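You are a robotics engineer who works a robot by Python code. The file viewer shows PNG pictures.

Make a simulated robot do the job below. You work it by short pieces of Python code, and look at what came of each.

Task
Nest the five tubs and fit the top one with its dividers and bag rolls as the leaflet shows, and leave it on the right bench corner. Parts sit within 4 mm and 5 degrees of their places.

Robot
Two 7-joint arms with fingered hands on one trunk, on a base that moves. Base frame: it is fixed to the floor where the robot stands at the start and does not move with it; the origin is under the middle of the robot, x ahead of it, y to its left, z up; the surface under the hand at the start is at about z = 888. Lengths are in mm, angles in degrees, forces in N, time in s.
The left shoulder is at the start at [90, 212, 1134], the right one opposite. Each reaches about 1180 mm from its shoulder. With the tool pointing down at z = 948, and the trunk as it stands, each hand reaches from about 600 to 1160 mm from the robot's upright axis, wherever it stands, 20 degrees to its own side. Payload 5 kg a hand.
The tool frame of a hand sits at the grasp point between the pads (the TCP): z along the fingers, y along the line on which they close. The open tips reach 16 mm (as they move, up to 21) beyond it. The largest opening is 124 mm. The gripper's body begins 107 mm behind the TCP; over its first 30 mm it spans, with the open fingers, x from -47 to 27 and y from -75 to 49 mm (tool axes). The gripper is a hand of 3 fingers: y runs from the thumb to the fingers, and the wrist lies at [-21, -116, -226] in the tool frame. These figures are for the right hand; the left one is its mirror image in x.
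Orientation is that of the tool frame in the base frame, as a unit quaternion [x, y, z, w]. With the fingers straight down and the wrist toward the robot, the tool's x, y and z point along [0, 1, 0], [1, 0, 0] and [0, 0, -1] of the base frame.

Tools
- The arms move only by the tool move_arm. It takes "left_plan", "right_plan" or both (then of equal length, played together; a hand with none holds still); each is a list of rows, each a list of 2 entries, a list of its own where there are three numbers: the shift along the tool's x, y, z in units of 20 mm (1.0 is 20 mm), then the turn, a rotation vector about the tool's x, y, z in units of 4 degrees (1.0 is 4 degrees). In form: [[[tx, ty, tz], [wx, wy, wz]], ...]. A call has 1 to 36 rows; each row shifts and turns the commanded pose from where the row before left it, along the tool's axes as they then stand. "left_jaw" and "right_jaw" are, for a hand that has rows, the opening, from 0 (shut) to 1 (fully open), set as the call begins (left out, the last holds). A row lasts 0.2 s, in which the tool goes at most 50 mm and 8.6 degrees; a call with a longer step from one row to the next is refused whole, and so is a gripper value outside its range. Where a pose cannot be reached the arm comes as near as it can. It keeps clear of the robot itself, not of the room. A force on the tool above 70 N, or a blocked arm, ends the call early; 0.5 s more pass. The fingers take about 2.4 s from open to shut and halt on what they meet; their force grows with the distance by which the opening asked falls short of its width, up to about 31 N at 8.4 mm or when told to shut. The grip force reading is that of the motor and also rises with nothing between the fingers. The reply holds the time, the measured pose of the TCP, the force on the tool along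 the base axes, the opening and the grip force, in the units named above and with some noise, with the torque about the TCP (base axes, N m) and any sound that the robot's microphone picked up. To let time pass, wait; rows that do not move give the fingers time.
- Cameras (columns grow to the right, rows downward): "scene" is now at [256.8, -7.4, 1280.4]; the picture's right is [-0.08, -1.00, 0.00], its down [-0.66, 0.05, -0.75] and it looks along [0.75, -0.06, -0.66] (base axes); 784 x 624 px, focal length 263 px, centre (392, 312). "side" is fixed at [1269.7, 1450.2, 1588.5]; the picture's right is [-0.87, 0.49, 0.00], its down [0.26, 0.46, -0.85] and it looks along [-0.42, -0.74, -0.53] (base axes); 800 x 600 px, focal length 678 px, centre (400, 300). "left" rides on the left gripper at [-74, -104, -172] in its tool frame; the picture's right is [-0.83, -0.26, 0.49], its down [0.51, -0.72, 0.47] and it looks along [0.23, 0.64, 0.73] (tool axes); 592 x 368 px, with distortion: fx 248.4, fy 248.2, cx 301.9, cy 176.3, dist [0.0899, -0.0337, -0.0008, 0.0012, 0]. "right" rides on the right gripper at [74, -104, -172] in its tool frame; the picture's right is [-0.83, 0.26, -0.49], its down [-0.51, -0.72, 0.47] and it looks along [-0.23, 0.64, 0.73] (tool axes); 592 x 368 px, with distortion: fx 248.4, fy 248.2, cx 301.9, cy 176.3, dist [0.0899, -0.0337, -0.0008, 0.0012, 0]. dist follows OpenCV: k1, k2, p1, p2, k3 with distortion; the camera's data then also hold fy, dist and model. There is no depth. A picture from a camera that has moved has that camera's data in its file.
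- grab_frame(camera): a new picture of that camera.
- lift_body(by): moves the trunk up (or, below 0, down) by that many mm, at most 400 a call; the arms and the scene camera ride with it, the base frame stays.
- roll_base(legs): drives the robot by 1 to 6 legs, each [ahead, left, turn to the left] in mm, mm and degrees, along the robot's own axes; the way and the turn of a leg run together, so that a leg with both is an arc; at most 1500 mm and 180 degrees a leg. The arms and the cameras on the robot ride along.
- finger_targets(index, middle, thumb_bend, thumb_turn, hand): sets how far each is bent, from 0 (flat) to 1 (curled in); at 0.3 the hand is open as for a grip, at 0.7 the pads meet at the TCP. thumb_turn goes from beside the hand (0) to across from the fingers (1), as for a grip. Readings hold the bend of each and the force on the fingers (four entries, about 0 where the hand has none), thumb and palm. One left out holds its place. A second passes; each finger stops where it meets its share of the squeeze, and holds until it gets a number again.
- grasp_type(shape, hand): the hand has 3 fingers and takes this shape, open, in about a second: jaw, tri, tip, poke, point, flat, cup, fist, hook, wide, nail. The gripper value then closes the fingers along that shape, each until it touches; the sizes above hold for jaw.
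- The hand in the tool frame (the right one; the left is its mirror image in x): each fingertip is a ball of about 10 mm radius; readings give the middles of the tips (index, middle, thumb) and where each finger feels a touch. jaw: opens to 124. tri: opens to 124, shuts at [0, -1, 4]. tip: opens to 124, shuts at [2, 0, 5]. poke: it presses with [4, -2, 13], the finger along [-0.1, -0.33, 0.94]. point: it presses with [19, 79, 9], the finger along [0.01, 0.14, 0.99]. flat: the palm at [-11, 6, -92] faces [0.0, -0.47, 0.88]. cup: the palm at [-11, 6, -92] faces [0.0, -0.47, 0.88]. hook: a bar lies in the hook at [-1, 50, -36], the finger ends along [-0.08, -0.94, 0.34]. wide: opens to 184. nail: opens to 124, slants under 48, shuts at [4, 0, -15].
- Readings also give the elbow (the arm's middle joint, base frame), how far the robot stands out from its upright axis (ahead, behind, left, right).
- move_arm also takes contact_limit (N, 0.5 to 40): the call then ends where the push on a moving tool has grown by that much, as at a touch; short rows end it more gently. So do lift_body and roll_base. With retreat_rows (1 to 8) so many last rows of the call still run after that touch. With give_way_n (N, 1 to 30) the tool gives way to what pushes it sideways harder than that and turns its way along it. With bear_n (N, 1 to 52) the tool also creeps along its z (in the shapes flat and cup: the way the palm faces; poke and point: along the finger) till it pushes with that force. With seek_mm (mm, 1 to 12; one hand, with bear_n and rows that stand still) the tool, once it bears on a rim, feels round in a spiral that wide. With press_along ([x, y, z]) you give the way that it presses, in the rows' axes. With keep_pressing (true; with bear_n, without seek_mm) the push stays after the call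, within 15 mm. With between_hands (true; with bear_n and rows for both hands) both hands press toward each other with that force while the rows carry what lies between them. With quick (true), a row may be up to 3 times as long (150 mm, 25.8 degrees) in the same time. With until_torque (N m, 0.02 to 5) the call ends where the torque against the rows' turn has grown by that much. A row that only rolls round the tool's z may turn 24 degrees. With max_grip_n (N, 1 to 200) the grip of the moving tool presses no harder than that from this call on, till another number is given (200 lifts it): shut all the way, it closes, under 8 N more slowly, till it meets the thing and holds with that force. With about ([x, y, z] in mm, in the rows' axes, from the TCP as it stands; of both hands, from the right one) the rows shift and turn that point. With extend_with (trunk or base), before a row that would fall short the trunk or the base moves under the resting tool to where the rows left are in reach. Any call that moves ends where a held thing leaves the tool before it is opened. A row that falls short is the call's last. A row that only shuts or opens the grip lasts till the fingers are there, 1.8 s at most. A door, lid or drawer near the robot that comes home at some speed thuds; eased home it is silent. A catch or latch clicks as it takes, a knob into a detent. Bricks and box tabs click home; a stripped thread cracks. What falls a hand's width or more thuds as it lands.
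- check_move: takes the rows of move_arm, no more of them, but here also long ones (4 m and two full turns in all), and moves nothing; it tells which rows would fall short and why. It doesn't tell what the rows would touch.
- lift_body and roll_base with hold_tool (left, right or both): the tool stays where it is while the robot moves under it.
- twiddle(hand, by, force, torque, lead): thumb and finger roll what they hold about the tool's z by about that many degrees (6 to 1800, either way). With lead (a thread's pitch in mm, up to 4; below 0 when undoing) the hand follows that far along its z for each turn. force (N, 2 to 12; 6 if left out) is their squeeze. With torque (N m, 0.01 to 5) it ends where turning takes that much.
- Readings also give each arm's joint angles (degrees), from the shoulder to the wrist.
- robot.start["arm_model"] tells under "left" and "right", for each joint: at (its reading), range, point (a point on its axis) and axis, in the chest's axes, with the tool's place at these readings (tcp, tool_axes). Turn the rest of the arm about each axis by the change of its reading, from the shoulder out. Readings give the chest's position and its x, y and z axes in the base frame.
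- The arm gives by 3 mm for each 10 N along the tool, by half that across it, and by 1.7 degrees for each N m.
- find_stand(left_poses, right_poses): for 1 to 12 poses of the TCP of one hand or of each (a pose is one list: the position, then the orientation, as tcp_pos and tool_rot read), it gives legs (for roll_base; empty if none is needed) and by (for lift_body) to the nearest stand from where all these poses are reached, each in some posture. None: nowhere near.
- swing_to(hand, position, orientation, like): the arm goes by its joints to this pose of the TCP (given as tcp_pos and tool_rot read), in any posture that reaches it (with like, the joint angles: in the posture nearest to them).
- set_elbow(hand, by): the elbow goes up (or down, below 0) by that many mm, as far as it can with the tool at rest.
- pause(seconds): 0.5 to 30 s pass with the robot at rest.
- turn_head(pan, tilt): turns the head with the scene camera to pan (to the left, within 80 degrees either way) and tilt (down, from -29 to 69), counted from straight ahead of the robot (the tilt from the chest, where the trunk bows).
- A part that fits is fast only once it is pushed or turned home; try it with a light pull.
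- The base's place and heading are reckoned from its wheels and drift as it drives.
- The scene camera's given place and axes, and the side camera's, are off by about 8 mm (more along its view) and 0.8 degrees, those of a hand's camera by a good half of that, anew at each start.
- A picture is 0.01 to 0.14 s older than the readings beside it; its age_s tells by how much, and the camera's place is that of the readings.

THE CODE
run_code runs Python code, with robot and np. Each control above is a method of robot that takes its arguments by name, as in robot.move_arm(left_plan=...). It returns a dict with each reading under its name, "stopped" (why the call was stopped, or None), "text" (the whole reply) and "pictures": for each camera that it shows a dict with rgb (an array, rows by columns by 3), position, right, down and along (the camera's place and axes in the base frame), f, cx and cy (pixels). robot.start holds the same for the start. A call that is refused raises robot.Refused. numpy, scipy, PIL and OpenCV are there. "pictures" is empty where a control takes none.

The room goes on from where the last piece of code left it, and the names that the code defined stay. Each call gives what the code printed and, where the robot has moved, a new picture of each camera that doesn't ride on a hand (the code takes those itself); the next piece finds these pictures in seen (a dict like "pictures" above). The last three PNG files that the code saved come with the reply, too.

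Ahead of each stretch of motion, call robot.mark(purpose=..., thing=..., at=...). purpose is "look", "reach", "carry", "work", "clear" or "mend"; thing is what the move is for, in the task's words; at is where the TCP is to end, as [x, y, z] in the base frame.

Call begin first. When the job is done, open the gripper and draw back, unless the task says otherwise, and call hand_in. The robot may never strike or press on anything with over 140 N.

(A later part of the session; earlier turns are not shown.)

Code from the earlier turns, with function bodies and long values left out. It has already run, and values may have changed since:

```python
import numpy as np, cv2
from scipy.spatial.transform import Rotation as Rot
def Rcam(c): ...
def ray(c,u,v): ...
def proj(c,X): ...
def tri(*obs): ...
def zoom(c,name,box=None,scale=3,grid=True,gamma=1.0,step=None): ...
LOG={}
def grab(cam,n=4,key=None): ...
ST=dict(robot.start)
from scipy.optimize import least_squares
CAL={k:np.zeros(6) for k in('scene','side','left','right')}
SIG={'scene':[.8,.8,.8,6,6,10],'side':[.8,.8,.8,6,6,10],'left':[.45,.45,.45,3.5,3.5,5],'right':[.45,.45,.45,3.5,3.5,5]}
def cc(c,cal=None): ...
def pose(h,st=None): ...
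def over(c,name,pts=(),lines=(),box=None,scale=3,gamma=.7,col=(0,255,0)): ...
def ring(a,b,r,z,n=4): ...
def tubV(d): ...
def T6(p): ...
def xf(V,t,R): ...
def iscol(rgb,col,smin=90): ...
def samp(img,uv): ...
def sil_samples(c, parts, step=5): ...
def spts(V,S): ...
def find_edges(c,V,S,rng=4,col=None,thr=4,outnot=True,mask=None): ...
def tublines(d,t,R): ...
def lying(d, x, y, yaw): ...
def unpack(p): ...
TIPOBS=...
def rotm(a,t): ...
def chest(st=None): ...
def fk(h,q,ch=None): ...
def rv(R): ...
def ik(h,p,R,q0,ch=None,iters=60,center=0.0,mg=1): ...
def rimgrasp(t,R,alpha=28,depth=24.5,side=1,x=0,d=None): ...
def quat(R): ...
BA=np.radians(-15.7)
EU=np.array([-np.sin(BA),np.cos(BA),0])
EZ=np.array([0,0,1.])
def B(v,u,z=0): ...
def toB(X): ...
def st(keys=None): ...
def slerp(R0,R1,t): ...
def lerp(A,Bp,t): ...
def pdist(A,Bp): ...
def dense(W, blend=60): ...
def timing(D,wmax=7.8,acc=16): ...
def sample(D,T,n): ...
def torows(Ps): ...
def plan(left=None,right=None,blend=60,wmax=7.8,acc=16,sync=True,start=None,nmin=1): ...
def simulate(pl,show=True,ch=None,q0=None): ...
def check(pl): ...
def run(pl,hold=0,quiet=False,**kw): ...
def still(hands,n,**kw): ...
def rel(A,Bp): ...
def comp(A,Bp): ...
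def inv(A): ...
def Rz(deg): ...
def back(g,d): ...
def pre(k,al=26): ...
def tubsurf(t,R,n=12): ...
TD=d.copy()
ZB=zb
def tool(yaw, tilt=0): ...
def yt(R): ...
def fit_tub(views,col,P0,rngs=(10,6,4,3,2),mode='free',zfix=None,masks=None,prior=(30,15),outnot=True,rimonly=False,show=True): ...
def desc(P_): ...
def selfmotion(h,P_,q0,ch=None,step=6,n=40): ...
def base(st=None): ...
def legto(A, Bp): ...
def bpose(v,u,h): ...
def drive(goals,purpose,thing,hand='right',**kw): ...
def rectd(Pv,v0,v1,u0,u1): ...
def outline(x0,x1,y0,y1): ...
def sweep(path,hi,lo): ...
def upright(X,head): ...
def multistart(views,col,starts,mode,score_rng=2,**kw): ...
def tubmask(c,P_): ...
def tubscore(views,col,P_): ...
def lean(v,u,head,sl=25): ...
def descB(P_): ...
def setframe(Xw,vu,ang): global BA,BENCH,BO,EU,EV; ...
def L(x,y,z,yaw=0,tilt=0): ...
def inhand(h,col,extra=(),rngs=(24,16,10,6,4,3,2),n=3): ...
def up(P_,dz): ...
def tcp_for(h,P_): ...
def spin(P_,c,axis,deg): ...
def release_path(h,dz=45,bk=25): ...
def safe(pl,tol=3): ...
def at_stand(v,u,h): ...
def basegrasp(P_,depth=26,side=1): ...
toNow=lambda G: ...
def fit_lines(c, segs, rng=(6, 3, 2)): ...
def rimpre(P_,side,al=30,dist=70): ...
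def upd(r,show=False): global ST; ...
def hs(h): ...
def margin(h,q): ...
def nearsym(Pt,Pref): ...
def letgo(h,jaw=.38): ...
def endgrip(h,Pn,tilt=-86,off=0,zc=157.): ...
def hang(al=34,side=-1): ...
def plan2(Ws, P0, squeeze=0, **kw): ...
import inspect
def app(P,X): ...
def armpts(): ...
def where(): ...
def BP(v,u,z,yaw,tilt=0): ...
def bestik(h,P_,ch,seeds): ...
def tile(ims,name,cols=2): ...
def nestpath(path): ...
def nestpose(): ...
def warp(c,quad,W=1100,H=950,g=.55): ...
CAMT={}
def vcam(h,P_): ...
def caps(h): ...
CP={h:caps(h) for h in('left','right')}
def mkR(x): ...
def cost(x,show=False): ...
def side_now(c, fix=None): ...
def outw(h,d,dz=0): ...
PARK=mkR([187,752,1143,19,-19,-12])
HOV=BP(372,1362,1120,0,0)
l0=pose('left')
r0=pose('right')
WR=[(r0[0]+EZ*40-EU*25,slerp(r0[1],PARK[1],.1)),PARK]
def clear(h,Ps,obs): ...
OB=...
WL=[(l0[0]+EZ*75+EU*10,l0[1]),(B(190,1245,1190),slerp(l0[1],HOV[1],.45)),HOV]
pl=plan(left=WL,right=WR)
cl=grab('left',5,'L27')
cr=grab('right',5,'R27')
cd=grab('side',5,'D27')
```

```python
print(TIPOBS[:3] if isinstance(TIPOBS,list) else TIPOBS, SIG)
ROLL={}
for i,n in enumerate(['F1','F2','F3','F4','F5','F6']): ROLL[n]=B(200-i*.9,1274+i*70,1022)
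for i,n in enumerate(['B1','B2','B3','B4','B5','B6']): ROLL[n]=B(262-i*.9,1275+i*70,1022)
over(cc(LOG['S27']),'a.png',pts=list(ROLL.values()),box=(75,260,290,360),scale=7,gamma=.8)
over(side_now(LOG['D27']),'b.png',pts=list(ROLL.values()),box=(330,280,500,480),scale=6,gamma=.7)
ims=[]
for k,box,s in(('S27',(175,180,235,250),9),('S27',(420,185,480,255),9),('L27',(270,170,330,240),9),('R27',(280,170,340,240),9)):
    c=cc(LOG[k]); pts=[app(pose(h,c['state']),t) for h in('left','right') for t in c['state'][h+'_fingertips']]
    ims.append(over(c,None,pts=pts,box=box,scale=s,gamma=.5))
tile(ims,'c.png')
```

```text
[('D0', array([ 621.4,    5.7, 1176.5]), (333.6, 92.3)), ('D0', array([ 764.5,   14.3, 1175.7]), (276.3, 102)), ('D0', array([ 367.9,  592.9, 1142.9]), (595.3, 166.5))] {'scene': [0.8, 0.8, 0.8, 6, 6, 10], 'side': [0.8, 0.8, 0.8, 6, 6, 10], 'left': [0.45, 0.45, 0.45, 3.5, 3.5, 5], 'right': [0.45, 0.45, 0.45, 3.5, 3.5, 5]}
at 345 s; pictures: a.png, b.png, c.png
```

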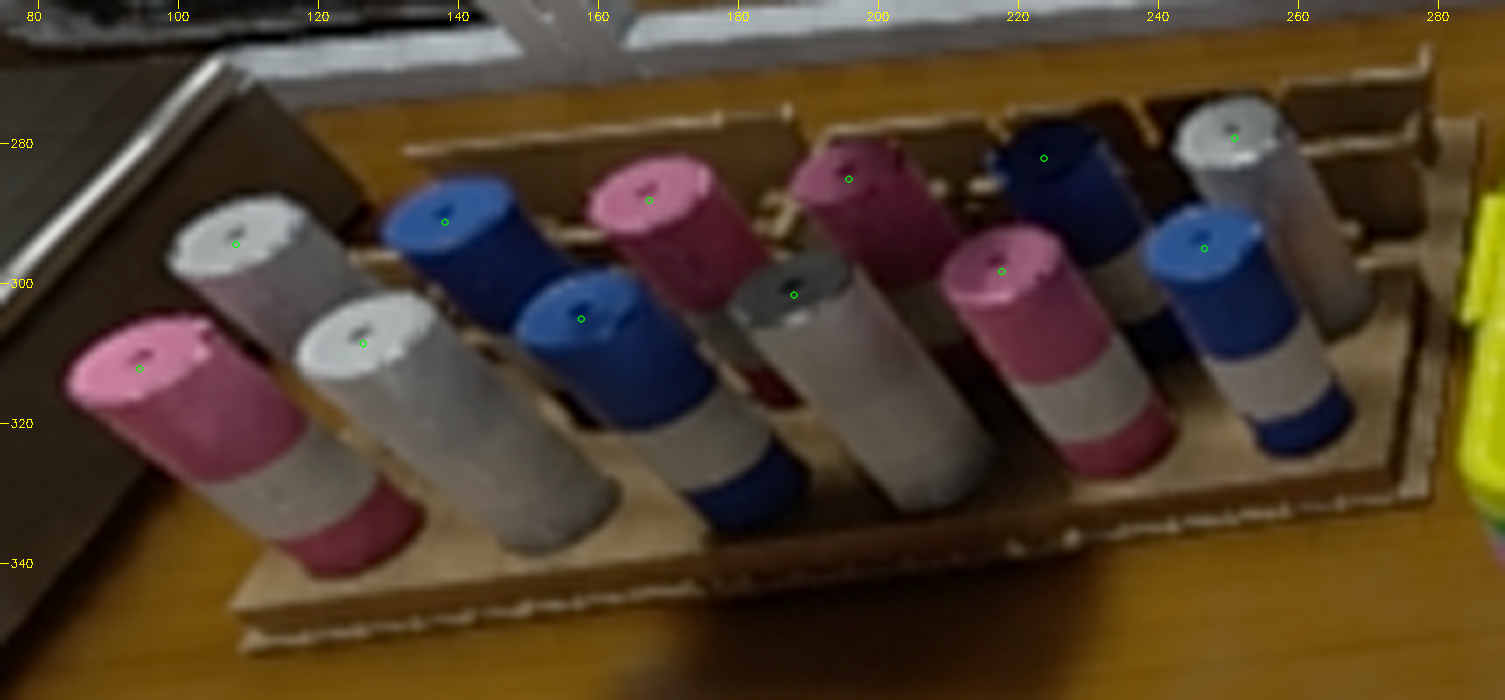

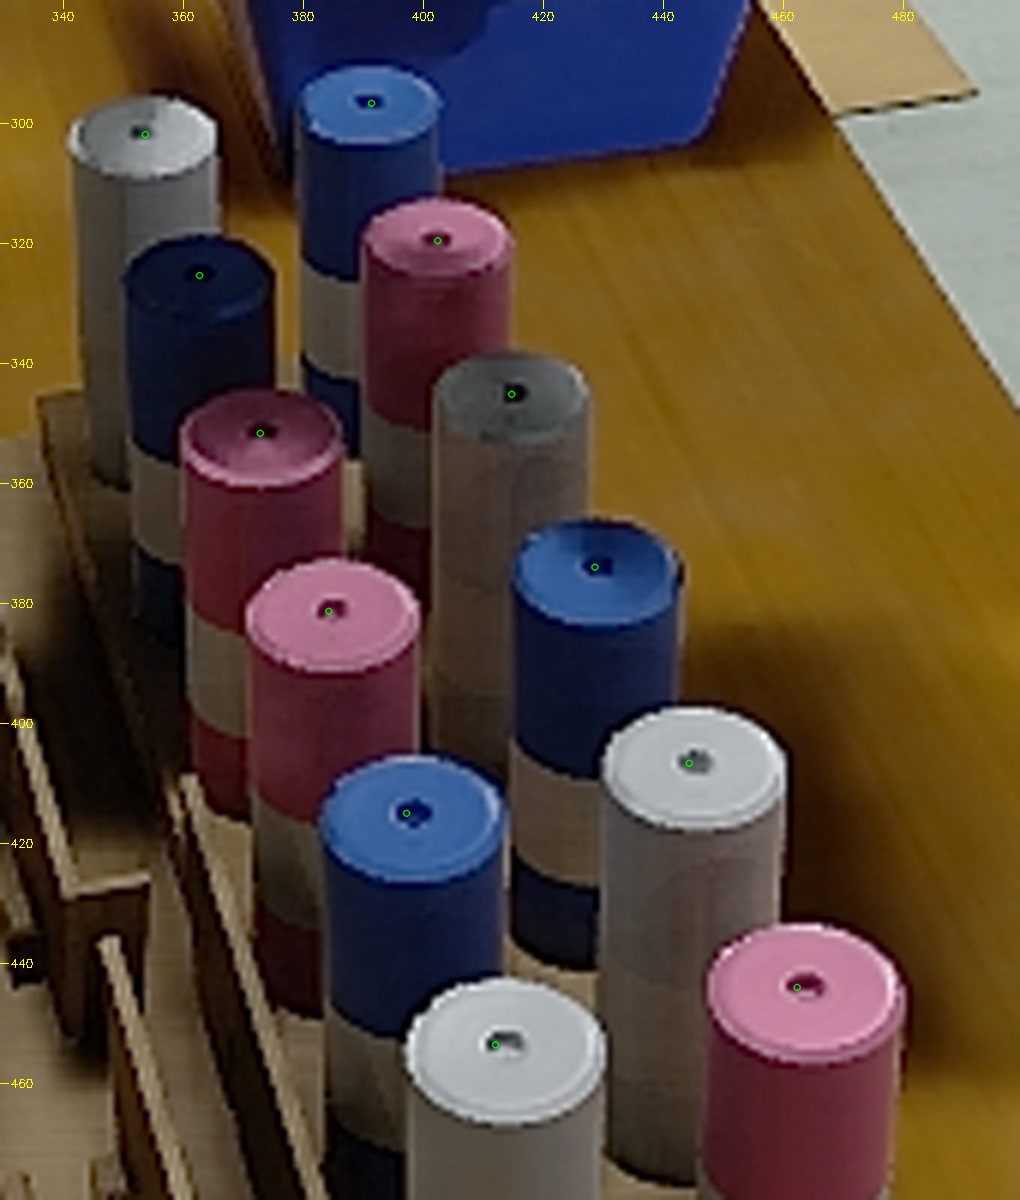

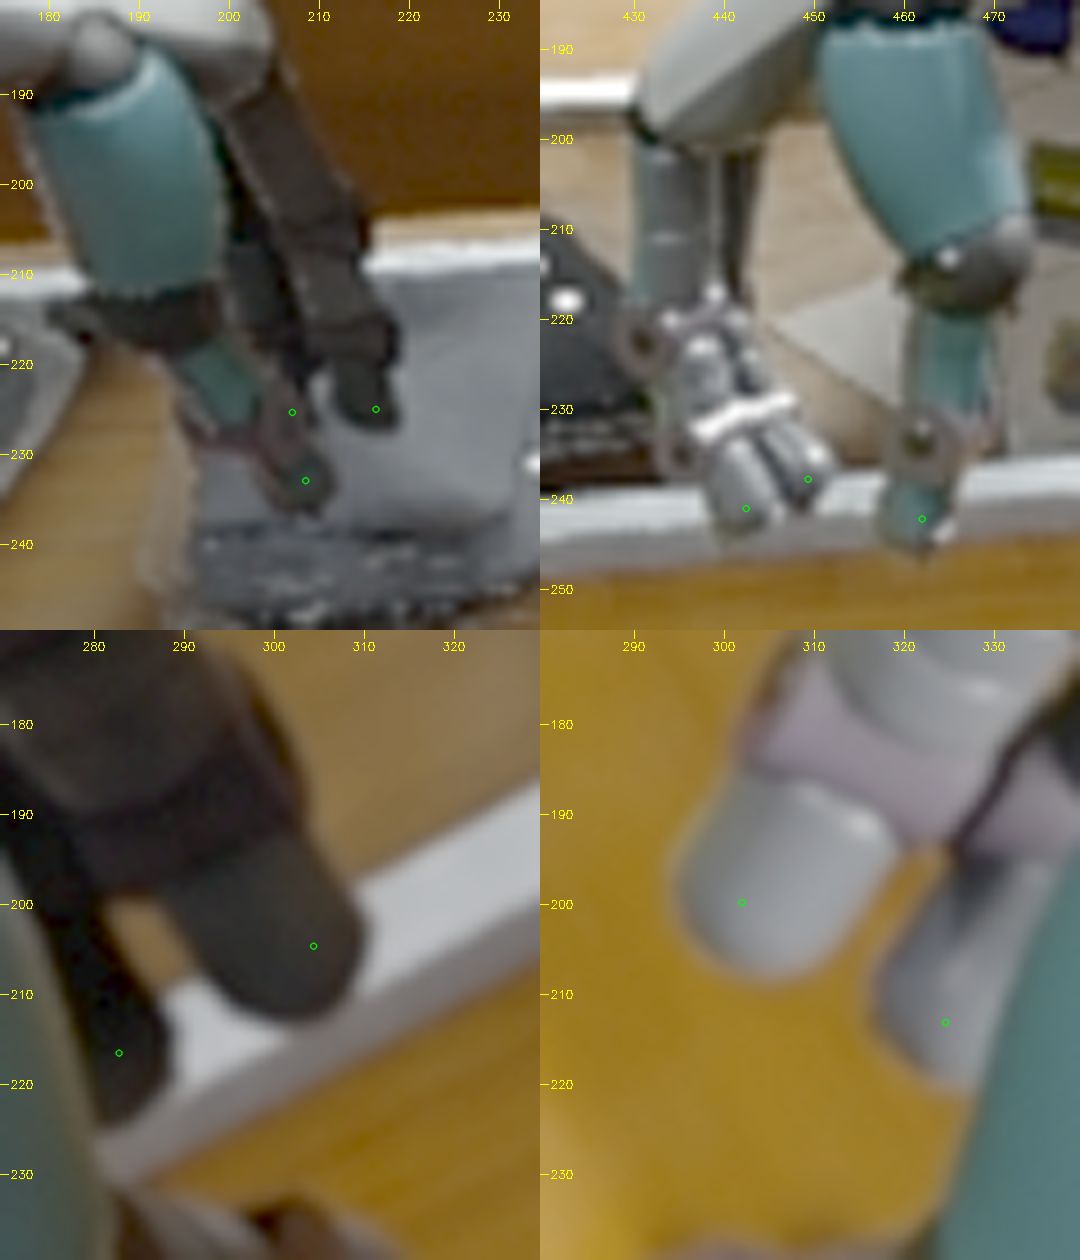

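```python
def blob(c,p,rad):
    g=c['rgb'].astype(np.float32).sum(2); p=np.array(p,float)
    for it in range(4):
        x0,y0=int(round(p[0])),int(round(p[1])); k=int(np.ceil(rad))+1
        if x0-k<0 or y0-k<0 or x0+k>=g.shape[1] or y0+k>=g.shape[0]: return None
        Y,X=np.mgrid[y0-k:y0+k+1,x0-k:x0+k+1]; w=g[y0-k:y0+k+1,x0-k:x0+k+1]; m=np.hypot(X-p[0],Y-p[1])<=rad
        ref=np.percentile(w[m],65); d=np.clip(ref-w,0,None)*m; d=np.clip(d-.25*d.max(),0,None)
        if d.sum()<1e-6: return None
        p=np.array([(d*X).sum(),(d*Y).sum()])/d.sum()
    return p
SIDE0=side_now(LOG['D27'])
def cam(key,cal=None):
    c=LOG[key] if isinstance(key,str) else key
    if c['cam']=='side':
        d=dict(c)
        for k in('position','right','down','along'): d[k]=SIDE0[k]
        c=d
    return cc(c,cal or CAL2)
CAL2={k:np.array(v,float) for k,v in CAL.items()}; CAL2['side']=np.zeros(6)
POBS=[]  # (view,name,u,v,sigma)
for n,X in ROLL.items():
    p=blob(LOG['D25'],proj(cam('D25'),X)[0]+[.5,0],5); POBS.append(('D25',n,*p,.3))
    if n not in('B2','B3','F3'):
        p=blob(LOG['S27'],proj(cam('S27'),X)[0]+[0,-1.2],2.6); POBS.append(('S27',n,*p,.35))
for n in('B1','B2','F4'):
    p=blob(LOG['S25'],proj(cam('S25'),ROLL[n])[0]+[0,-1.2],2.6); POBS.append(('S25',n,*p,.35))
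POBS+=[('L27','B1',495,337,.5),('L27','B2',407.5,366,1.)]
# centres of the top faces at the dividers' corners
for n,pl_,pd,ps in(('Af0',(442.3,207.5),(274.3,333),(278.3,266.8)),('A0',(451.5,218.5),(283.7,332.2),(278.2,270.3)),('A1',(280.3,303.5),(305.8,434.3),(191.5,278.3)),('Af1',(282.7,315.8),(318.6,432.2),None),
                   ('Bf0',(471,242),(302.8,329),(276.7,277)),('B0',(483.3,256.3),(312.4,327.8),(276.8,279.3)),('B1c',(288.5,343.5),(341.5,428.2),None),('Bf1',(291.3,358.5),(353.3,426.3),None),
                   ('S1a',(265.5,297.3),(296.6,448),(187,276)),('S1b',(187.8,339.8),(314,542.5),(133.5,281.2)),('S2a',(277.5,354),(348,436.3),None)):
    n='d'+n; POBS+=[('L27',n,*pl_,.6),('D25',n,*pd,.5)]+([('S27',n,*ps,.7)] if ps else [])
XYZ=dict(ROLL)
for n in set(o[1] for o in POBS)-set(XYZ): XYZ[n]=tri(*[(cam(o[0]),o[2],o[3]) for o in POBS if o[1]==n])[0]
TUBV=[('S26','yellow'),('S27','yellow'),('D25','yellow'),('R27','yellow'),('R26','yellow'),('L26','yellow'),('S27','blue'),('S26','blue'),('D27','blue'),('L26','blue'),('R26','blue')]
TP={'yellow':np.r_[B(116,995,ZB+55.3),0,0,88.3+np.degrees(BA)],'blue':np.r_[B(116,995,ZB),0,0,88.3+np.degrees(BA)]}
def tp(x): return x[:3].copy(),Rz(x[5])@Rot.from_rotvec(np.radians([x[3],x[4],0])).as_matrix()
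TDn=np.array(TD,float); TD0=TDn.copy()
CPRI={k:(np.array(CAL2[k]),np.array(s,float)) for k,s in dict(scene=[.4,.4,.4,3,3,5],side=[1,1,1,15,15,10],left=[.35,.35,.35,2.5,2.5,3.5],right=[.35,.35,.35,2.5,2.5,3.5]).items()}
def bundle(rngs=(4,3,2),show=True):
    global TDn
    names=sorted(set(o[1] for o in POBS)); cams=['scene','side','left','right']
    x=np.r_[np.concatenate([CAL2[k] for k in cams]),TP['yellow'],TP['blue'],TDn[:5],np.concatenate([XYZ[n] for n in names])]
    def un(x): return {k:x[6*i:6*i+6] for i,k in enumerate(cams)},{'yellow':x[24:30],'blue':x[30:36]},np.r_[x[36:41],TD0[5:]],dict(zip(names,x[41:].reshape(-1,3)))
    byv={}
    for o in POBS: byv.setdefault(o[0],[]).append(o)
    for rg in rngs:
        cal,T_,td,XX=un(x); E=[]
        for k,col in TUBV:
            c=cam(k,cal); parts=[xf(V,*tp(T_[col])) for V in tubV(td)]
            if col=='yellow': parts=parts[1:]
            S=sil_samples(c,parts,4)
            if len(S):
                S,e,n=find_edges(c,np.vstack(parts),S,rg,col); E.append((k,col,S,e,n))
        def res(x,split=False):
            cal,T_,td,XX=un(x); out=[]; V=tubV(td); C={k:cam(k,cal) for k in set(byv)|set(e[0] for e in E)}
            for k,os_ in byv.items():
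                out.append(((proj(C[k],[XX[o[1]] for o in os_])-[o[2:4] for o in os_])/np.array([[o[4]] for o in os_])).ravel())
            for k,col,S,e,n in E:
                W=xf(V[1] if col=='yellow' else np.vstack(V),*tp(T_[col])); out.append(((proj(C[k],spts(W,S))-e)*n).sum(1)/.8 if len(S) else np.zeros(0))
            if split: return out
            out+=[(cal[k]-CPRI[k][0])/CPRI[k][1] for k in cams]
            y,b=T_['yellow'],T_['blue']; zs=np.array([XX[n][2] for n in ROLL if n in XX]); dz=np.array([XX[n][2] for n in XX if n[0]=='d'])
            out+=[[(b[2]-ZB)/1.,b[3]/.05,b[4]/.05,y[3]/.3,y[4]/.3,(y[2]-b[2]-55)/1.5,(y[0]-b[0])/1.,(y[1]-b[1])/1.,(y[5]-b[5])/.4],(td[:5]-TD0[:5])/1.,(zs-zs.mean())/.3,(dz-dz.mean())/.5]
            return np.concatenate(out)
        sol=least_squares(res,x,loss='soft_l1',f_scale=1.,x_scale='jac',max_nfev=25); x=sol.x
    cal,T_,TDn,XX=un(x); CAL2.update(cal); TP.update(T_); XYZ.update(XX)
    if show:
        sd=np.sqrt(np.diag(np.linalg.inv(sol.jac.T@sol.jac)))
        for i,k in enumerate(cams): print(k,np.round(cal[k],2).tolist(),np.round(sd[6*i:6*i+6],2).tolist())
        for k in T_: print(k,toB(T_[k][:3]).round(2).tolist(),np.round(T_[k][3:]-[0,0,np.degrees(BA)],2).tolist())
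        print('TD',TDn.round(2).tolist()); R_=res(x,True)
        print([(k,round(float(np.sqrt(np.mean(r**2))),2)) for k,r in zip(byv,R_)],[(e[0],e[1],len(r),round(float(np.median(np.abs(r))*.8),2)) for e,r in zip(E,R_[len(byv):]) if len(r)])
bundle()
for n in sorted(XYZ): print(n,toB(XYZ[n]).round(1))
```

```text
scene [-0.46, -0.18, -0.31, 4.75, -2.24, 7.5] [0.14, 0.11, 0.08, 1.44, 1.74, 2.14]
side [-0.28, 0.36, 0.12, -9.35, -5.06, 2.0] [0.14, 0.14, 0.17, 3.02, 3.08, 3.23]
left [0.06, 0.19, -0.4, 2.17, 2.86, -0.19] [0.11, 0.12, 0.12, 1.08, 0.88, 0.92]
right [-0.11, 0.06, -0.52, -3.0, 4.06, 3.22] [0.09, 0.12, 0.11, 0.62, 0.57, 1.23]
yellow [117.97, 992.48, 943.27] [-0.07, 0.06, 88.89]
blue [117.68, 992.74, 889.05] [0.01, -0.02, 89.36]
TD [120.53, 69.98, 146.02, 96.42, 134.42, 5.62, 13.7, 12.65]
[('D25', 0.49), ('S27', 1.14), ('S25', 0.28), ('L27', 0.56)] [('S26', 'yellow', 90, 0.11), ('S27', 'yellow', 87, 0.13), ('D25', 'yellow', 45, 0.1), ('R27', 'yellow', 91, 0.1), ('R26', 'yellow', 120, 0.16), ('L26', 'yellow', 104, 0.11), ('S27', 'blue', 32, 0.2), ('S26', 'blue', 35, 0.2), ('D27', 'blue', 30, 0.23), ('L26', 'blue', 27, 0.23), ('R26', 'blue', 34, 0.15)]
B1 [ 264.6 1273.3 1021.9]
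B2 [ 263.7 1343.4 1022. ]
B3 [ 262.8 1412.9 1021.9]
B4 [ 261.6 1482.5 1022. ]
B5 [ 260.6 1552.5 1021.8]
B6 [ 259.6 1621.6 1021.9]
F1 [ 202.7 1272.8 1021.9]
F2 [ 202.  1342.  1022.4]
F3 [ 200.4 1412.  1021.9]
F4 [ 199.5 1481.4 1021.8]
F5 [ 198.7 1551.7 1021.9]
F6 [ 197.6 1620.7 1021.8]
dA0 [ 376.5 1234.4  956.1]
dA1 [ 372.8 1487.9  956.4]
dAf0 [ 392.5 1234.7  956.4]
dAf1 [ 356.2 1487.5  956.3]
dB0 [ 328.2 1233.3  956.1]
dB1c [ 324.3 1487.   956.2]
dBf0 [ 344.9 1234.   956.3]
dBf1 [ 308.3 1487.1  956.1]
dS1a [ 388.7 1510.5  956.3]
dS1b [ 387.2 1665.1  956.1]
dS2a [ 318.7 1505.4  956.3]
at 345 s; pictures: none, as the robot has not moved
```

```python
TIPS=[('L27','left',0,301.1,204.0),('L27','left',1,279.9,215.9),('R27','right',0,304.5,198.9),('R27','right',1,325.5,211.5),('D27','left',2,302.2,282),('D27','left',1,273.7,291.8),('S27','left',2,208,233),('S27','left',0,215.3,224),('S27','right',2,461,242),('S27','right',0,441.5,240.5),('S27','right',1,449,237)]
def tipw(k,h,i): s=LOG[k]['state']; return app(pose(h,s),s[h+'_fingertips'][i])
for k,h,i,u,v in TIPS: print(k,h,i,(proj(cam(k),tipw(k,h,i))[0]-[u,v]).round(1))
c=cam('D27'); PL=pose('left',c['state'])
def onplane(c,u,v,p0,n):
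    d=ray(c,u,v); o=np.array(c['position']); return o+d*((p0-o)@n)/(d@n)
for n,(u,v),x in(('mid dip',(260.5,289.5),15.5+9),('mid pip',(245,270),15.5+9),('mid mcp',(249,224),15.5),('th ip',(308,268.5),9),('th mcp',(315,238),0),('th out mcp',(326,238),0),('th out ip',(316.5,268),0),('th base out',(319,207),0),('heel',(345,192),0),('heel low',(338,201),0),('dip out',(254,291),15.5),('pip out',(236.5,268),15.5),('dip low',(260,296),15.5),('tip low',(275,299.7),15.5),('thumb low',(306,291),0)):
    print(n,app(inv(PL),onplane(c,u,v,app(PL,[x,0,0]),PL[1][:,0])).round(1))
# rectified faces of the dividers
def face(key,p0,ex,ez,xr,zr,s=5,g=.6):
    c=cam(key); xs=np.arange(xr[0],xr[1],1/s); zs=np.arange(zr[1],zr[0],-1/s); Xg=p0+xs[None,:,None]*ex+zs[:,None,None]*ez
    uv=proj(c,Xg.reshape(-1,3)).reshape(len(zs),len(xs),2).astype(np.float32)
    im=cv2.remap(c['rgb'],uv[...,0],uv[...,1],cv2.INTER_CUBIC).astype(np.float32); im=(np.clip(im/np.percentile(im,99),0,1)**g*255).astype(np.uint8)
    for x in range(int(np.ceil(xr[0]/10))*10,int(xr[1]),10):
        X_=int((x-xr[0])*s); cv2.line(im,(X_,0),(X_,7),(255,255,0),1); cv2.putText(im,str(x),(X_-10,18),0,.35,(255,255,0),1)
    for z in range(int(np.ceil(zr[0]/10))*10,int(zr[1]),10):
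        Y_=int((zr[1]-z)*s); cv2.line(im,(0,Y_),(7,Y_),(255,255,0),1); cv2.putText(im,str(z),(9,Y_+4),0,.35,(255,255,0),1)
    return im
def unit(v): return v/np.linalg.norm(v)
exA=unit((XYZ['dA0']-XYZ['dA1'])*[1,1,0]); cA=(XYZ['dA0']+XYZ['dA1'])/2; nA=np.cross(EZ,exA)
tile([face(k,cA-nA*2,exA,EZ,(-140,140),(-70,15)) for k in('L27','S27')]+[face('L27',cA,exA,nA,(-140,140),(-70,25))],'a.png',1)
cS=(XYZ['dS1a']+XYZ['dS1b'])/2
tile([face(k,cS-nA*2,exA,EZ,(-95,95),(-70,15),7) for k in('L27','S27')],'b.png',1)
```

```text
L27 left 0 [-2.3 -1. ]
L27 left 1 [-2.7 -1. ]
R27 right 0 [-0.1 -1.1]
R27 right 1 [ 1.5 -0.2]
D27 left 2 [-0.5  1.3]
D27 left 1 [-0.4  0.5]
S27 left 2 [-0.9 -1. ]
S27 left 0 [-0.3  0.1]
S27 right 2 [ 1.  -0.2]
S27 right 0 [0.8 0.1]
S27 right 1 [0.3 0.3]
mid dip [24.5 35.7 -8.6]
mid pip [ 24.5  52.1 -40.4]
mid mcp [  15.5   39.4 -100.3]
th ip [  9.  -30.6 -23.1]
th mcp [  0.  -44.1 -63.1]
th out mcp [  0.  -58.8 -61.3]
th out ip [  0.  -43.  -17.4]
th base out [   0.   -52.3 -107.1]
heel [   0.   -87.6 -124.4]
heel low [   0.   -77.8 -112.8]
dip out [15.5 44.3 -2.4]
pip out [ 15.5  62.6 -40. ]
dip low [15.5 37.4  6.5]
tip low [15.5 18.2 15.2]
thumb low [  0.  -26.   16.8]
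at 345 s; pictures: a.png, b.png
```

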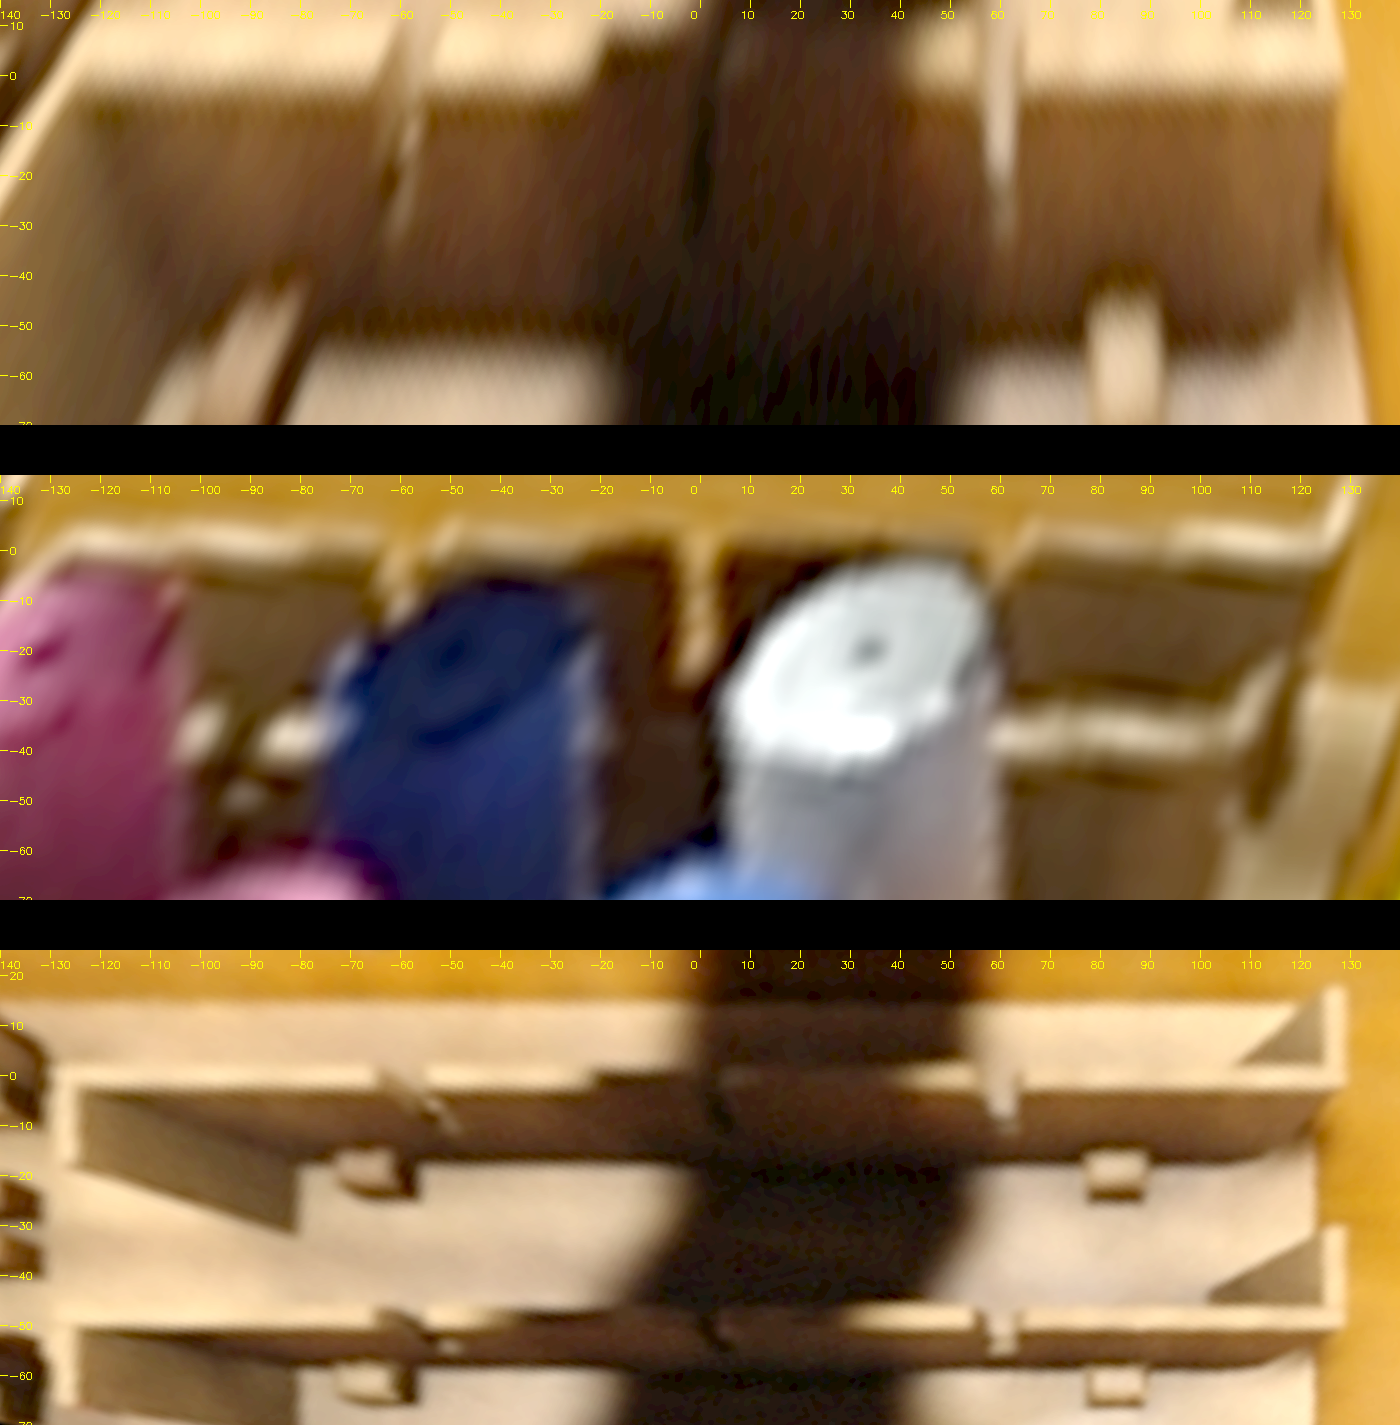

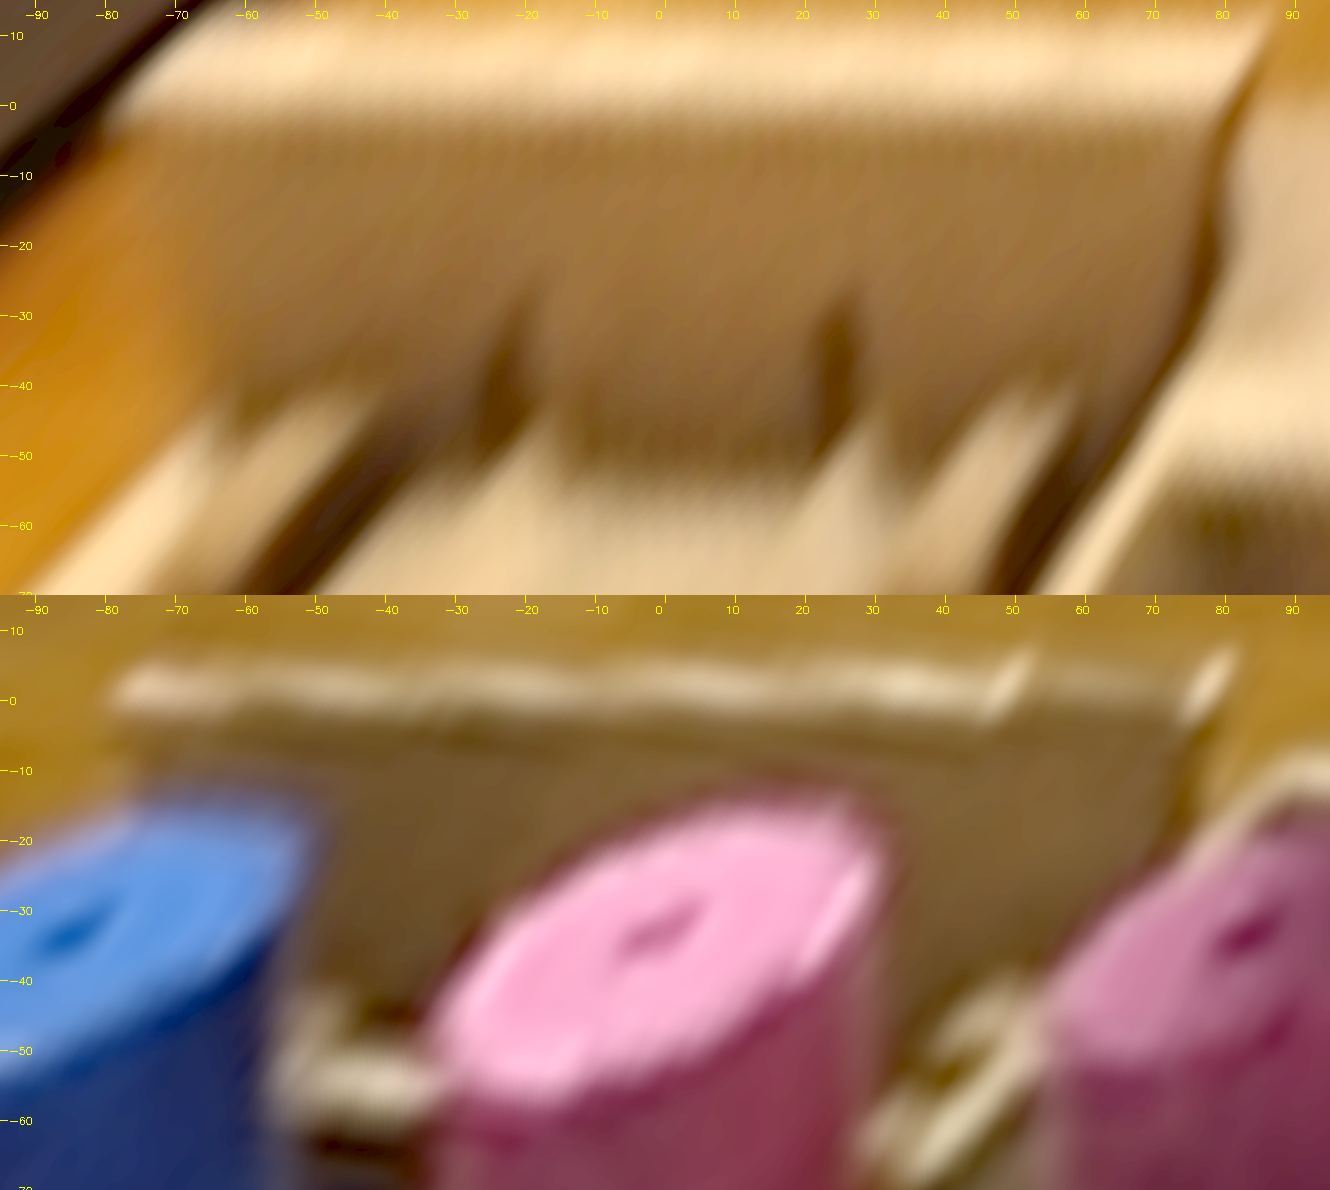

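```python
src=inspect.getsource(bundle).replace("if split: return out\n","if split: return out\n            out+=[(proj(cam(k,cal),tipw(k,h,i))[0]-[u,v])/(1.3 if k[0] in 'LR' else .9) for k,h,i,u,v in TIPS]\n")
BSRC=src; exec(src); bundle(rngs=(2,2))
for n in('dA0','dA1','dB0','dB1c','B2','B3'): print(n,toB(XYZ[n]).round(1))
def plate(a,b):
    # frame at the middle of the top edge: x along (toward a->b), z up
    ex=unit((b-a)*[1,1,0]); return (a+b)/2,np.c_[ex,np.cross(EZ,ex),EZ]
PA_=plate(XYZ['dA0'],XYZ['dA1'])
def pinch(Pl,dx,depth=10,tilt=0):
    n=-Pl[1][:,1]; yaw=np.degrees(np.arctan2(n[1],n[0])); R=tool(yaw,tilt)
    return Pl[0]+Pl[1][:,0]*dx-EZ*depth-R@[0,-.6,4.4],R
GA=pinch(PA_,21); print(toB(GA[0]),yt(GA[1]))
pl=plan(left=[(GA[0]+EZ*35,GA[1]),(*GA,14)]); safe(pl)
robot.mark(purpose='reach',thing='long divider',at=GA[0].round().tolist())
r=run(pl,hold=1); hs('left')
def snap(n,cams='LRSD',k=4):
    return [grab({'L':'left','R':'right','S':'scene','D':'side'}[a],k,a+str(n)) for a in cams]
snap(28,'LSD')
ln=[[XYZ['dAf0'],XYZ['dA0'],XYZ['dA1'],XYZ['dAf1']],[XYZ['dBf0'],XYZ['dB0'],XYZ['dB1c'],XYZ['dBf1']],[XYZ['dS1a'],XYZ['dS1b']]]
over(cam('L28'),'a.png',lines=ln,pts=[XYZ[n] for n in ROLL],scale=2.4,gamma=.55); over(cam('D28'),'b.png',lines=ln,box=(240,280,400,470),scale=6,gamma=.55)
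```

```text
scene [-0.45, -0.11, -0.29, 3.9, -1.69, 5.56] [0.14, 0.1, 0.07, 1.31, 1.64, 1.54]
side [-0.25, 0.48, 0.07, -11.4, -3.95, -0.47] [0.12, 0.12, 0.16, 2.34, 2.45, 2.81]
left [0.11, 0.34, -0.37, 0.76, 2.83, -0.71] [0.1, 0.11, 0.11, 0.93, 0.7, 0.75]
right [-0.06, 0.09, -0.57, -2.99, 4.22, 2.77] [0.09, 0.11, 0.1, 0.58, 0.51, 0.89]
yellow [117.91, 992.79, 943.02] [-0.18, 0.07, 88.94]
blue [117.39, 992.99, 888.89] [0.01, -0.02, 89.37]
TD [120.76, 70.35, 146.41, 96.55, 134.64, 5.62, 13.7, 12.65]
[('D25', 0.51), ('S27', 1.16), ('S25', 0.3), ('L27', 0.53)] [('S26', 'yellow', 89, 0.12), ('S27', 'yellow', 90, 0.13), ('D25', 'yellow', 44, 0.1), ('R27', 'yellow', 92, 0.11), ('R26', 'yellow', 122, 0.14), ('L26', 'yellow', 106, 0.11), ('S27', 'blue', 32, 0.19), ('S26', 'blue', 35, 0.19), ('D27', 'blue', 29, 0.18), ('L26', 'blue', 28, 0.3), ('R26', 'blue', 33, 0.1)]
dA0 [ 376.7 1234.5  955.6]
dA1 [ 373.3 1488.7  955.9]
dB0 [ 328.2 1233.4  955.6]
dB1c [ 324.7 1487.9  955.7]
B2 [ 263.9 1344.1 1021.8]
B3 [ 263.1 1413.8 1021.8]
[ 375.3 1382.6  950.1] (np.float64(-12.8), np.float64(0.0), np.float64(0.0))
| left joints allow a turn about the tool's z of: [90.0, -130.0]
left off [ 0.5 -5.2 -1.8] ang 0.4
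left w 19.4 g 0.0 ff [0.0, 0.1, 0.1, 0.0, 0.0, 0.0] tips [[-8.4, 19.4, 4.7], [15.0, 19.2, 3.7], [-0.3, -21.0, 3.9]] touch None F [0.2, -0.2, -0.2] M [-0.03, -0.04, -0.01]
at 347 s; pictures: scene, side, a.png, b.png
```

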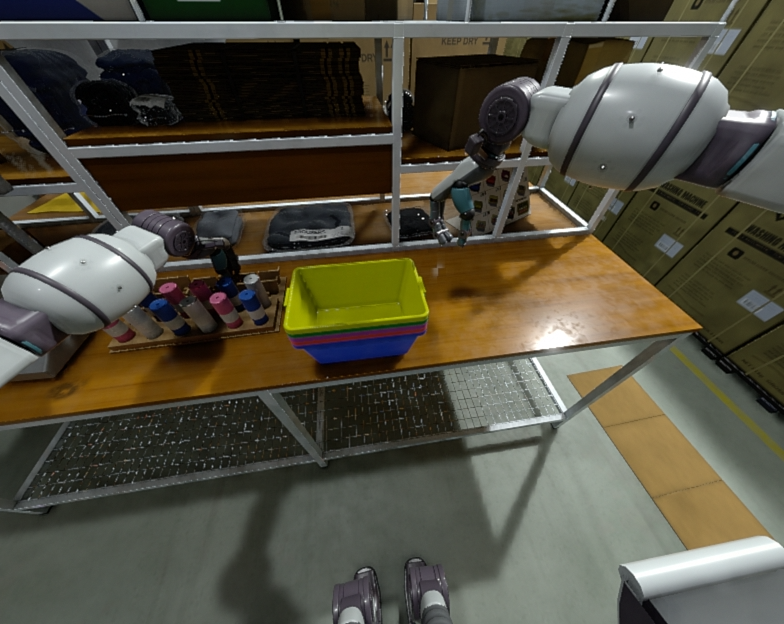

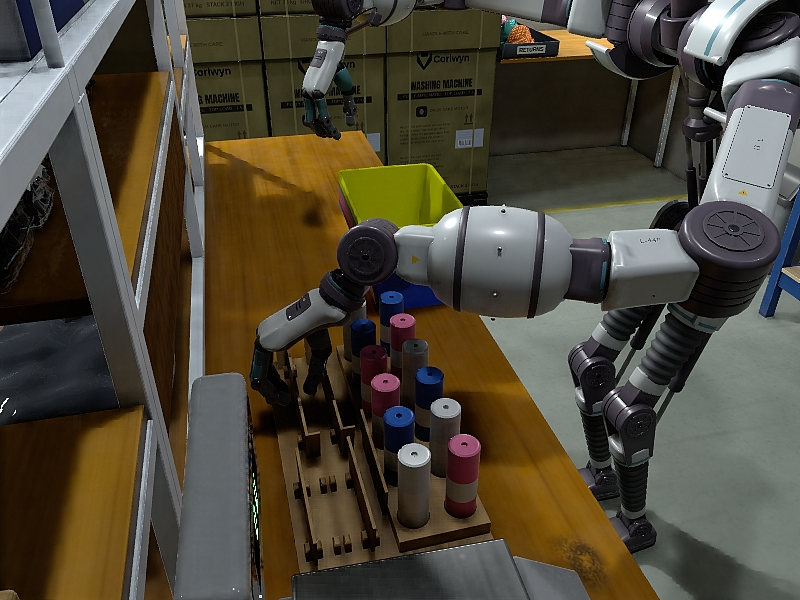

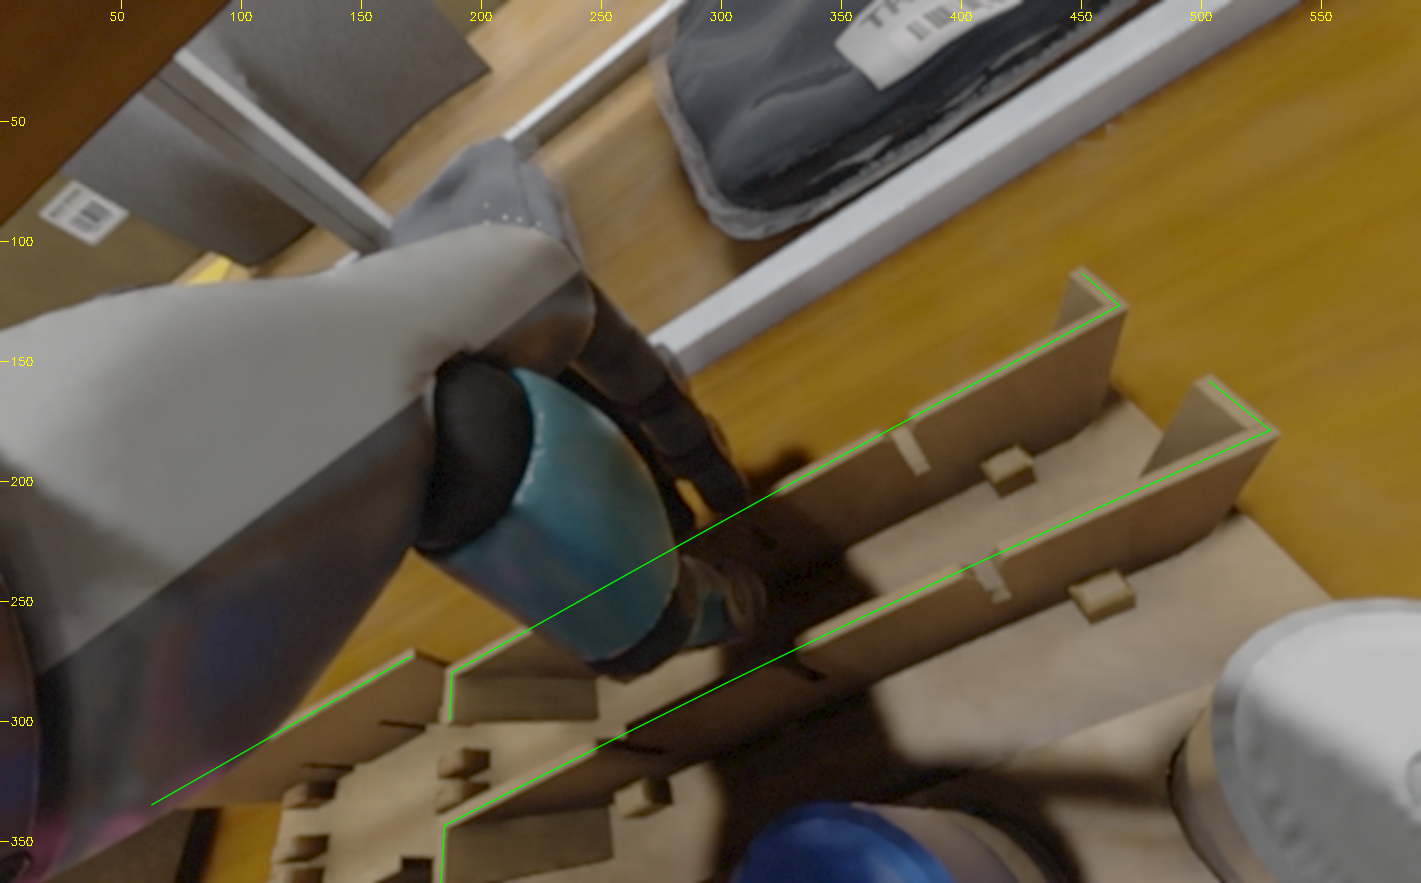

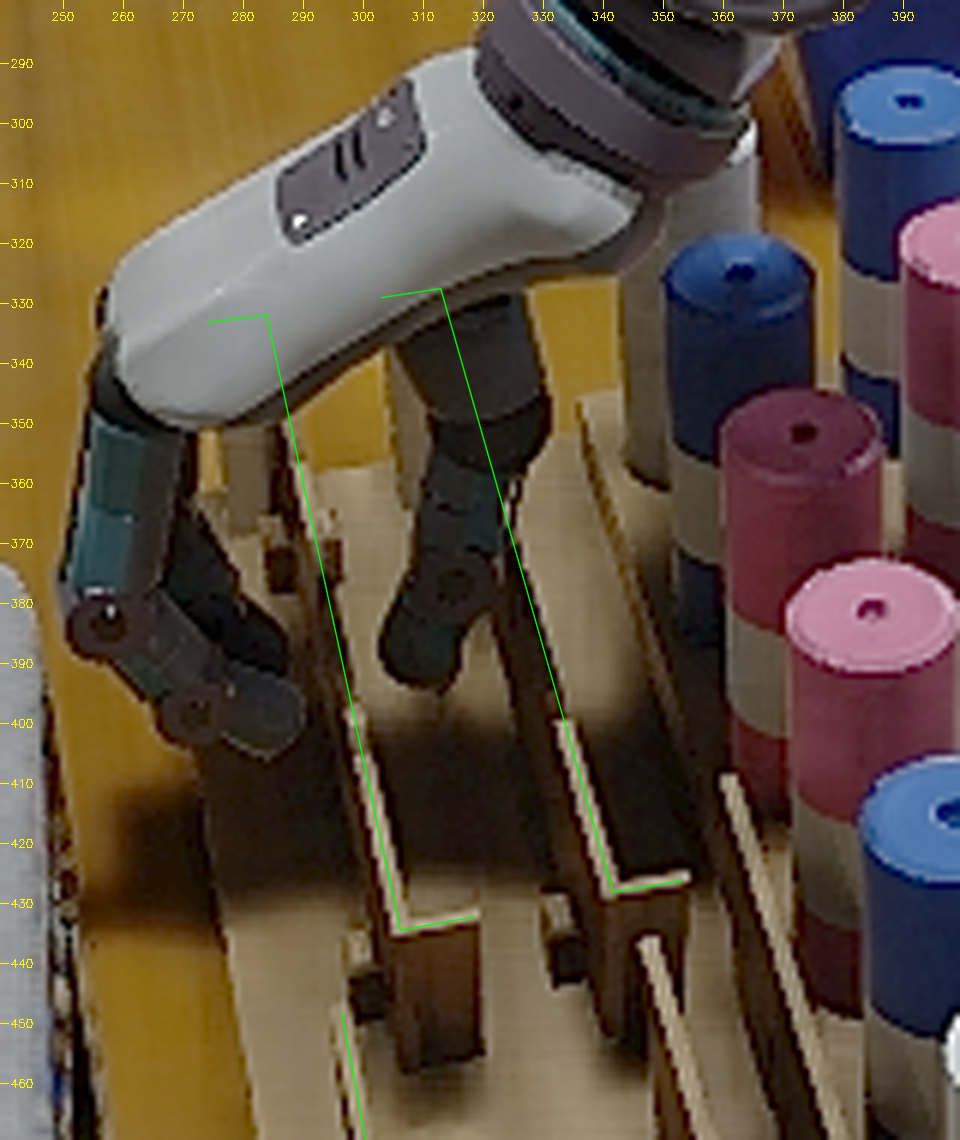

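```python
def tcp_of(c,h): return comp((np.array(c['position']),Rot.from_matrix(Rcam(c)).as_matrix()),inv(CAMT[h]))
for k in('L26','L27','L28'):
    print(k,toB(tcp_of(LOG[k],'left')[0]).round(1),toB(pose('left',LOG[k]['state'])[0]).round(1),LOG[k]['state']['chest position'],LOG[k]['state']['robot x, y, heading'])
for i in range(4):
    g=robot.grab_frame(camera='left'); print([k for k in g if k!='pictures'][:40] if i==0 else '',toB(tcp_of(g['pictures']['left'],'left')[0]).round(2),np.round(yt(tcp_of(g['pictures']['left'],'left')[1]),2))
print(g['text']); print(toB(GA[0]))
```

```text
L26 [ 123.4 1177.3 1045.1] [ 124.4 1179.3 1046.1] [50.0, 538.7, 1347.8] [33.6, 539.3, -14.7]
L27 [ 371.7 1361.5 1121.3] [ 371.6 1362.  1121.9] [49.9, 538.6, 1347.9] [33.5, 539.3, -14.7]
L28 [ 376.3 1376.8  947.5] [ 377.1 1377.7  948.3] [50.1, 538.5, 1347.8] [33.6, 539.3, -14.7]
['stopped', 'text', 'taken'] [ 376.3 1376.8  947.5] [-12.8   0.1  -0.3]
 [ 376.3 1376.8  947.5] [-12.8   0.1  -0.3]
 [ 376.3 1376.8  947.5] [-12.8   0.1  -0.3]
 [ 376.3 1376.8  947.5] [-12.8   0.1  -0.3]
taken
[ 375.3 1382.6  950.1]
at 347 s; pictures: none, as the robot has not moved
```

```python
for h,a in(('left','L'),('right','R')):
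    Ts=[rel(pose(h,c['state']),(np.array(c['position']),Rot.from_matrix(Rcam(c)).as_matrix())) for k,c in LOG.items() if k[0]==a and c.get('cam')==h and 'state' in c and h+'_tcp_pos' in c['state']]
    t=np.array([T_[0] for T_ in Ts]); Rm=Rot.from_matrix([T_[1] for T_ in Ts]); print(h,len(t),np.median(t,0).round(2),t.std(0).round(2),np.degrees((Rm*Rm.mean().inv()).as_rotvec()).std(0).round(2))
    CAMT[h]=(np.median(t,0),Rm.mean().as_matrix())
def true(h): return tcp_of(robot.grab_frame(camera=h)['pictures'][h],h)
CMD={h:true(h) for h in('left','right')}; HIST=[]
def go(h,W,hold=0,jaw=None,quiet=False,pk={},**kw):
    P0=true(h); pl=plan(**{h:W},start={h:P0},**pk) if W else {h:[P0]}
    if len(pl[h])>4: safe(pl)
    if jaw is not None: kw[h+'_jaw']=jaw/(184 if ST[h+'_shape']=='wide' else 124)
    rows=torows(pl[h])+[[[0,0,0],[0,0,0]]]*hold; n=len(rows); k=int(np.ceil(n/36)); m=int(np.ceil(n/k))
    for i in range(0,n,m):
        r=upd(robot.move_arm(**{h+'_plan':rows[i:i+m]},**kw))
        ex=[l for l in r['text'].split('\n') if not any(l.startswith(s) for s in('clock','left_','right_','trunk','robot x','stands','chest','head pan','left joints','right joints'))]
        if ex: print('|',' '.join(ex))
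        if r['stopped']: break
    P1=true(h); CMD[h]=comp(CMD[h],rel(pl[h][0],pl[h][-1])); RB=Rz(-np.degrees(BA))
    HIST.append((h,P0,pl[h][-1],P1,CMD[h],r['stopped']))
    if not quiet: print(h,n,'rows, at',toB(P1[0]).round(1),'off',(RB@(P1[0]-pl[h][-1][0])).round(1),np.degrees(RB@rv(P1[1]@pl[h][-1][1].T)).round(2),'vs cmd',(RB@(P1[0]-CMD[h][0])).round(1),'F',(RB@ST[h+'_wrist_force']).round(1),'w',ST[h+'_grip_width'],'g',ST[h+'_grip_force'])
    return r
GA=pinch(PA_,19,depth=11)
robot.mark(purpose='reach',thing='long divider',at=GA[0].round().tolist())
r=go('left',[GA],hold=3,jaw=0,max_grip_n=12); hs('left')
snap(29,'LD')
tile([over(cam('L29'),None,lines=ln,box=(160,90,560,368),scale=3,gamma=.55)],'a.png',1); over(cam('D29'),'b.png',lines=ln,box=(240,330,360,470),scale=7,gamma=.45)
```

```text
left 15 [ -73.4 -105.1 -172.7] [0.6 1.2 1. ] [0.1 0.1 0.1]
right 16 [  74.  -103.8 -172.5] [0.9 1.2 0.8] [0.1 0.1 0.1]
left 4 rows, at [ 374.8 1382.3  950.9] off [-0.5  1.7  1.7] [0.2 0.2 0.1] vs cmd [-0.5  1.7  1.7] F [1.  1.9 1.9] w 0.0 g 12.4
left w 0.0 g 12.4 ff [3.4, 1.2, 0.0, 0.1, 4.3, 0.0] tips [[-7.6, 8.7, 4.7], [15.2, 8.5, 4.7], [0.2, -12.1, 4.1]] touch [[-7.9, 1.2, 5.8], [14.8, 0.9, 4.6], [0.0, -3.3, 2.9]] F [1.4, 1.6, 1.9] M [-0.02, -0.02, -0.01]
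at 348 s; pictures: scene, side, a.png, b.png
```

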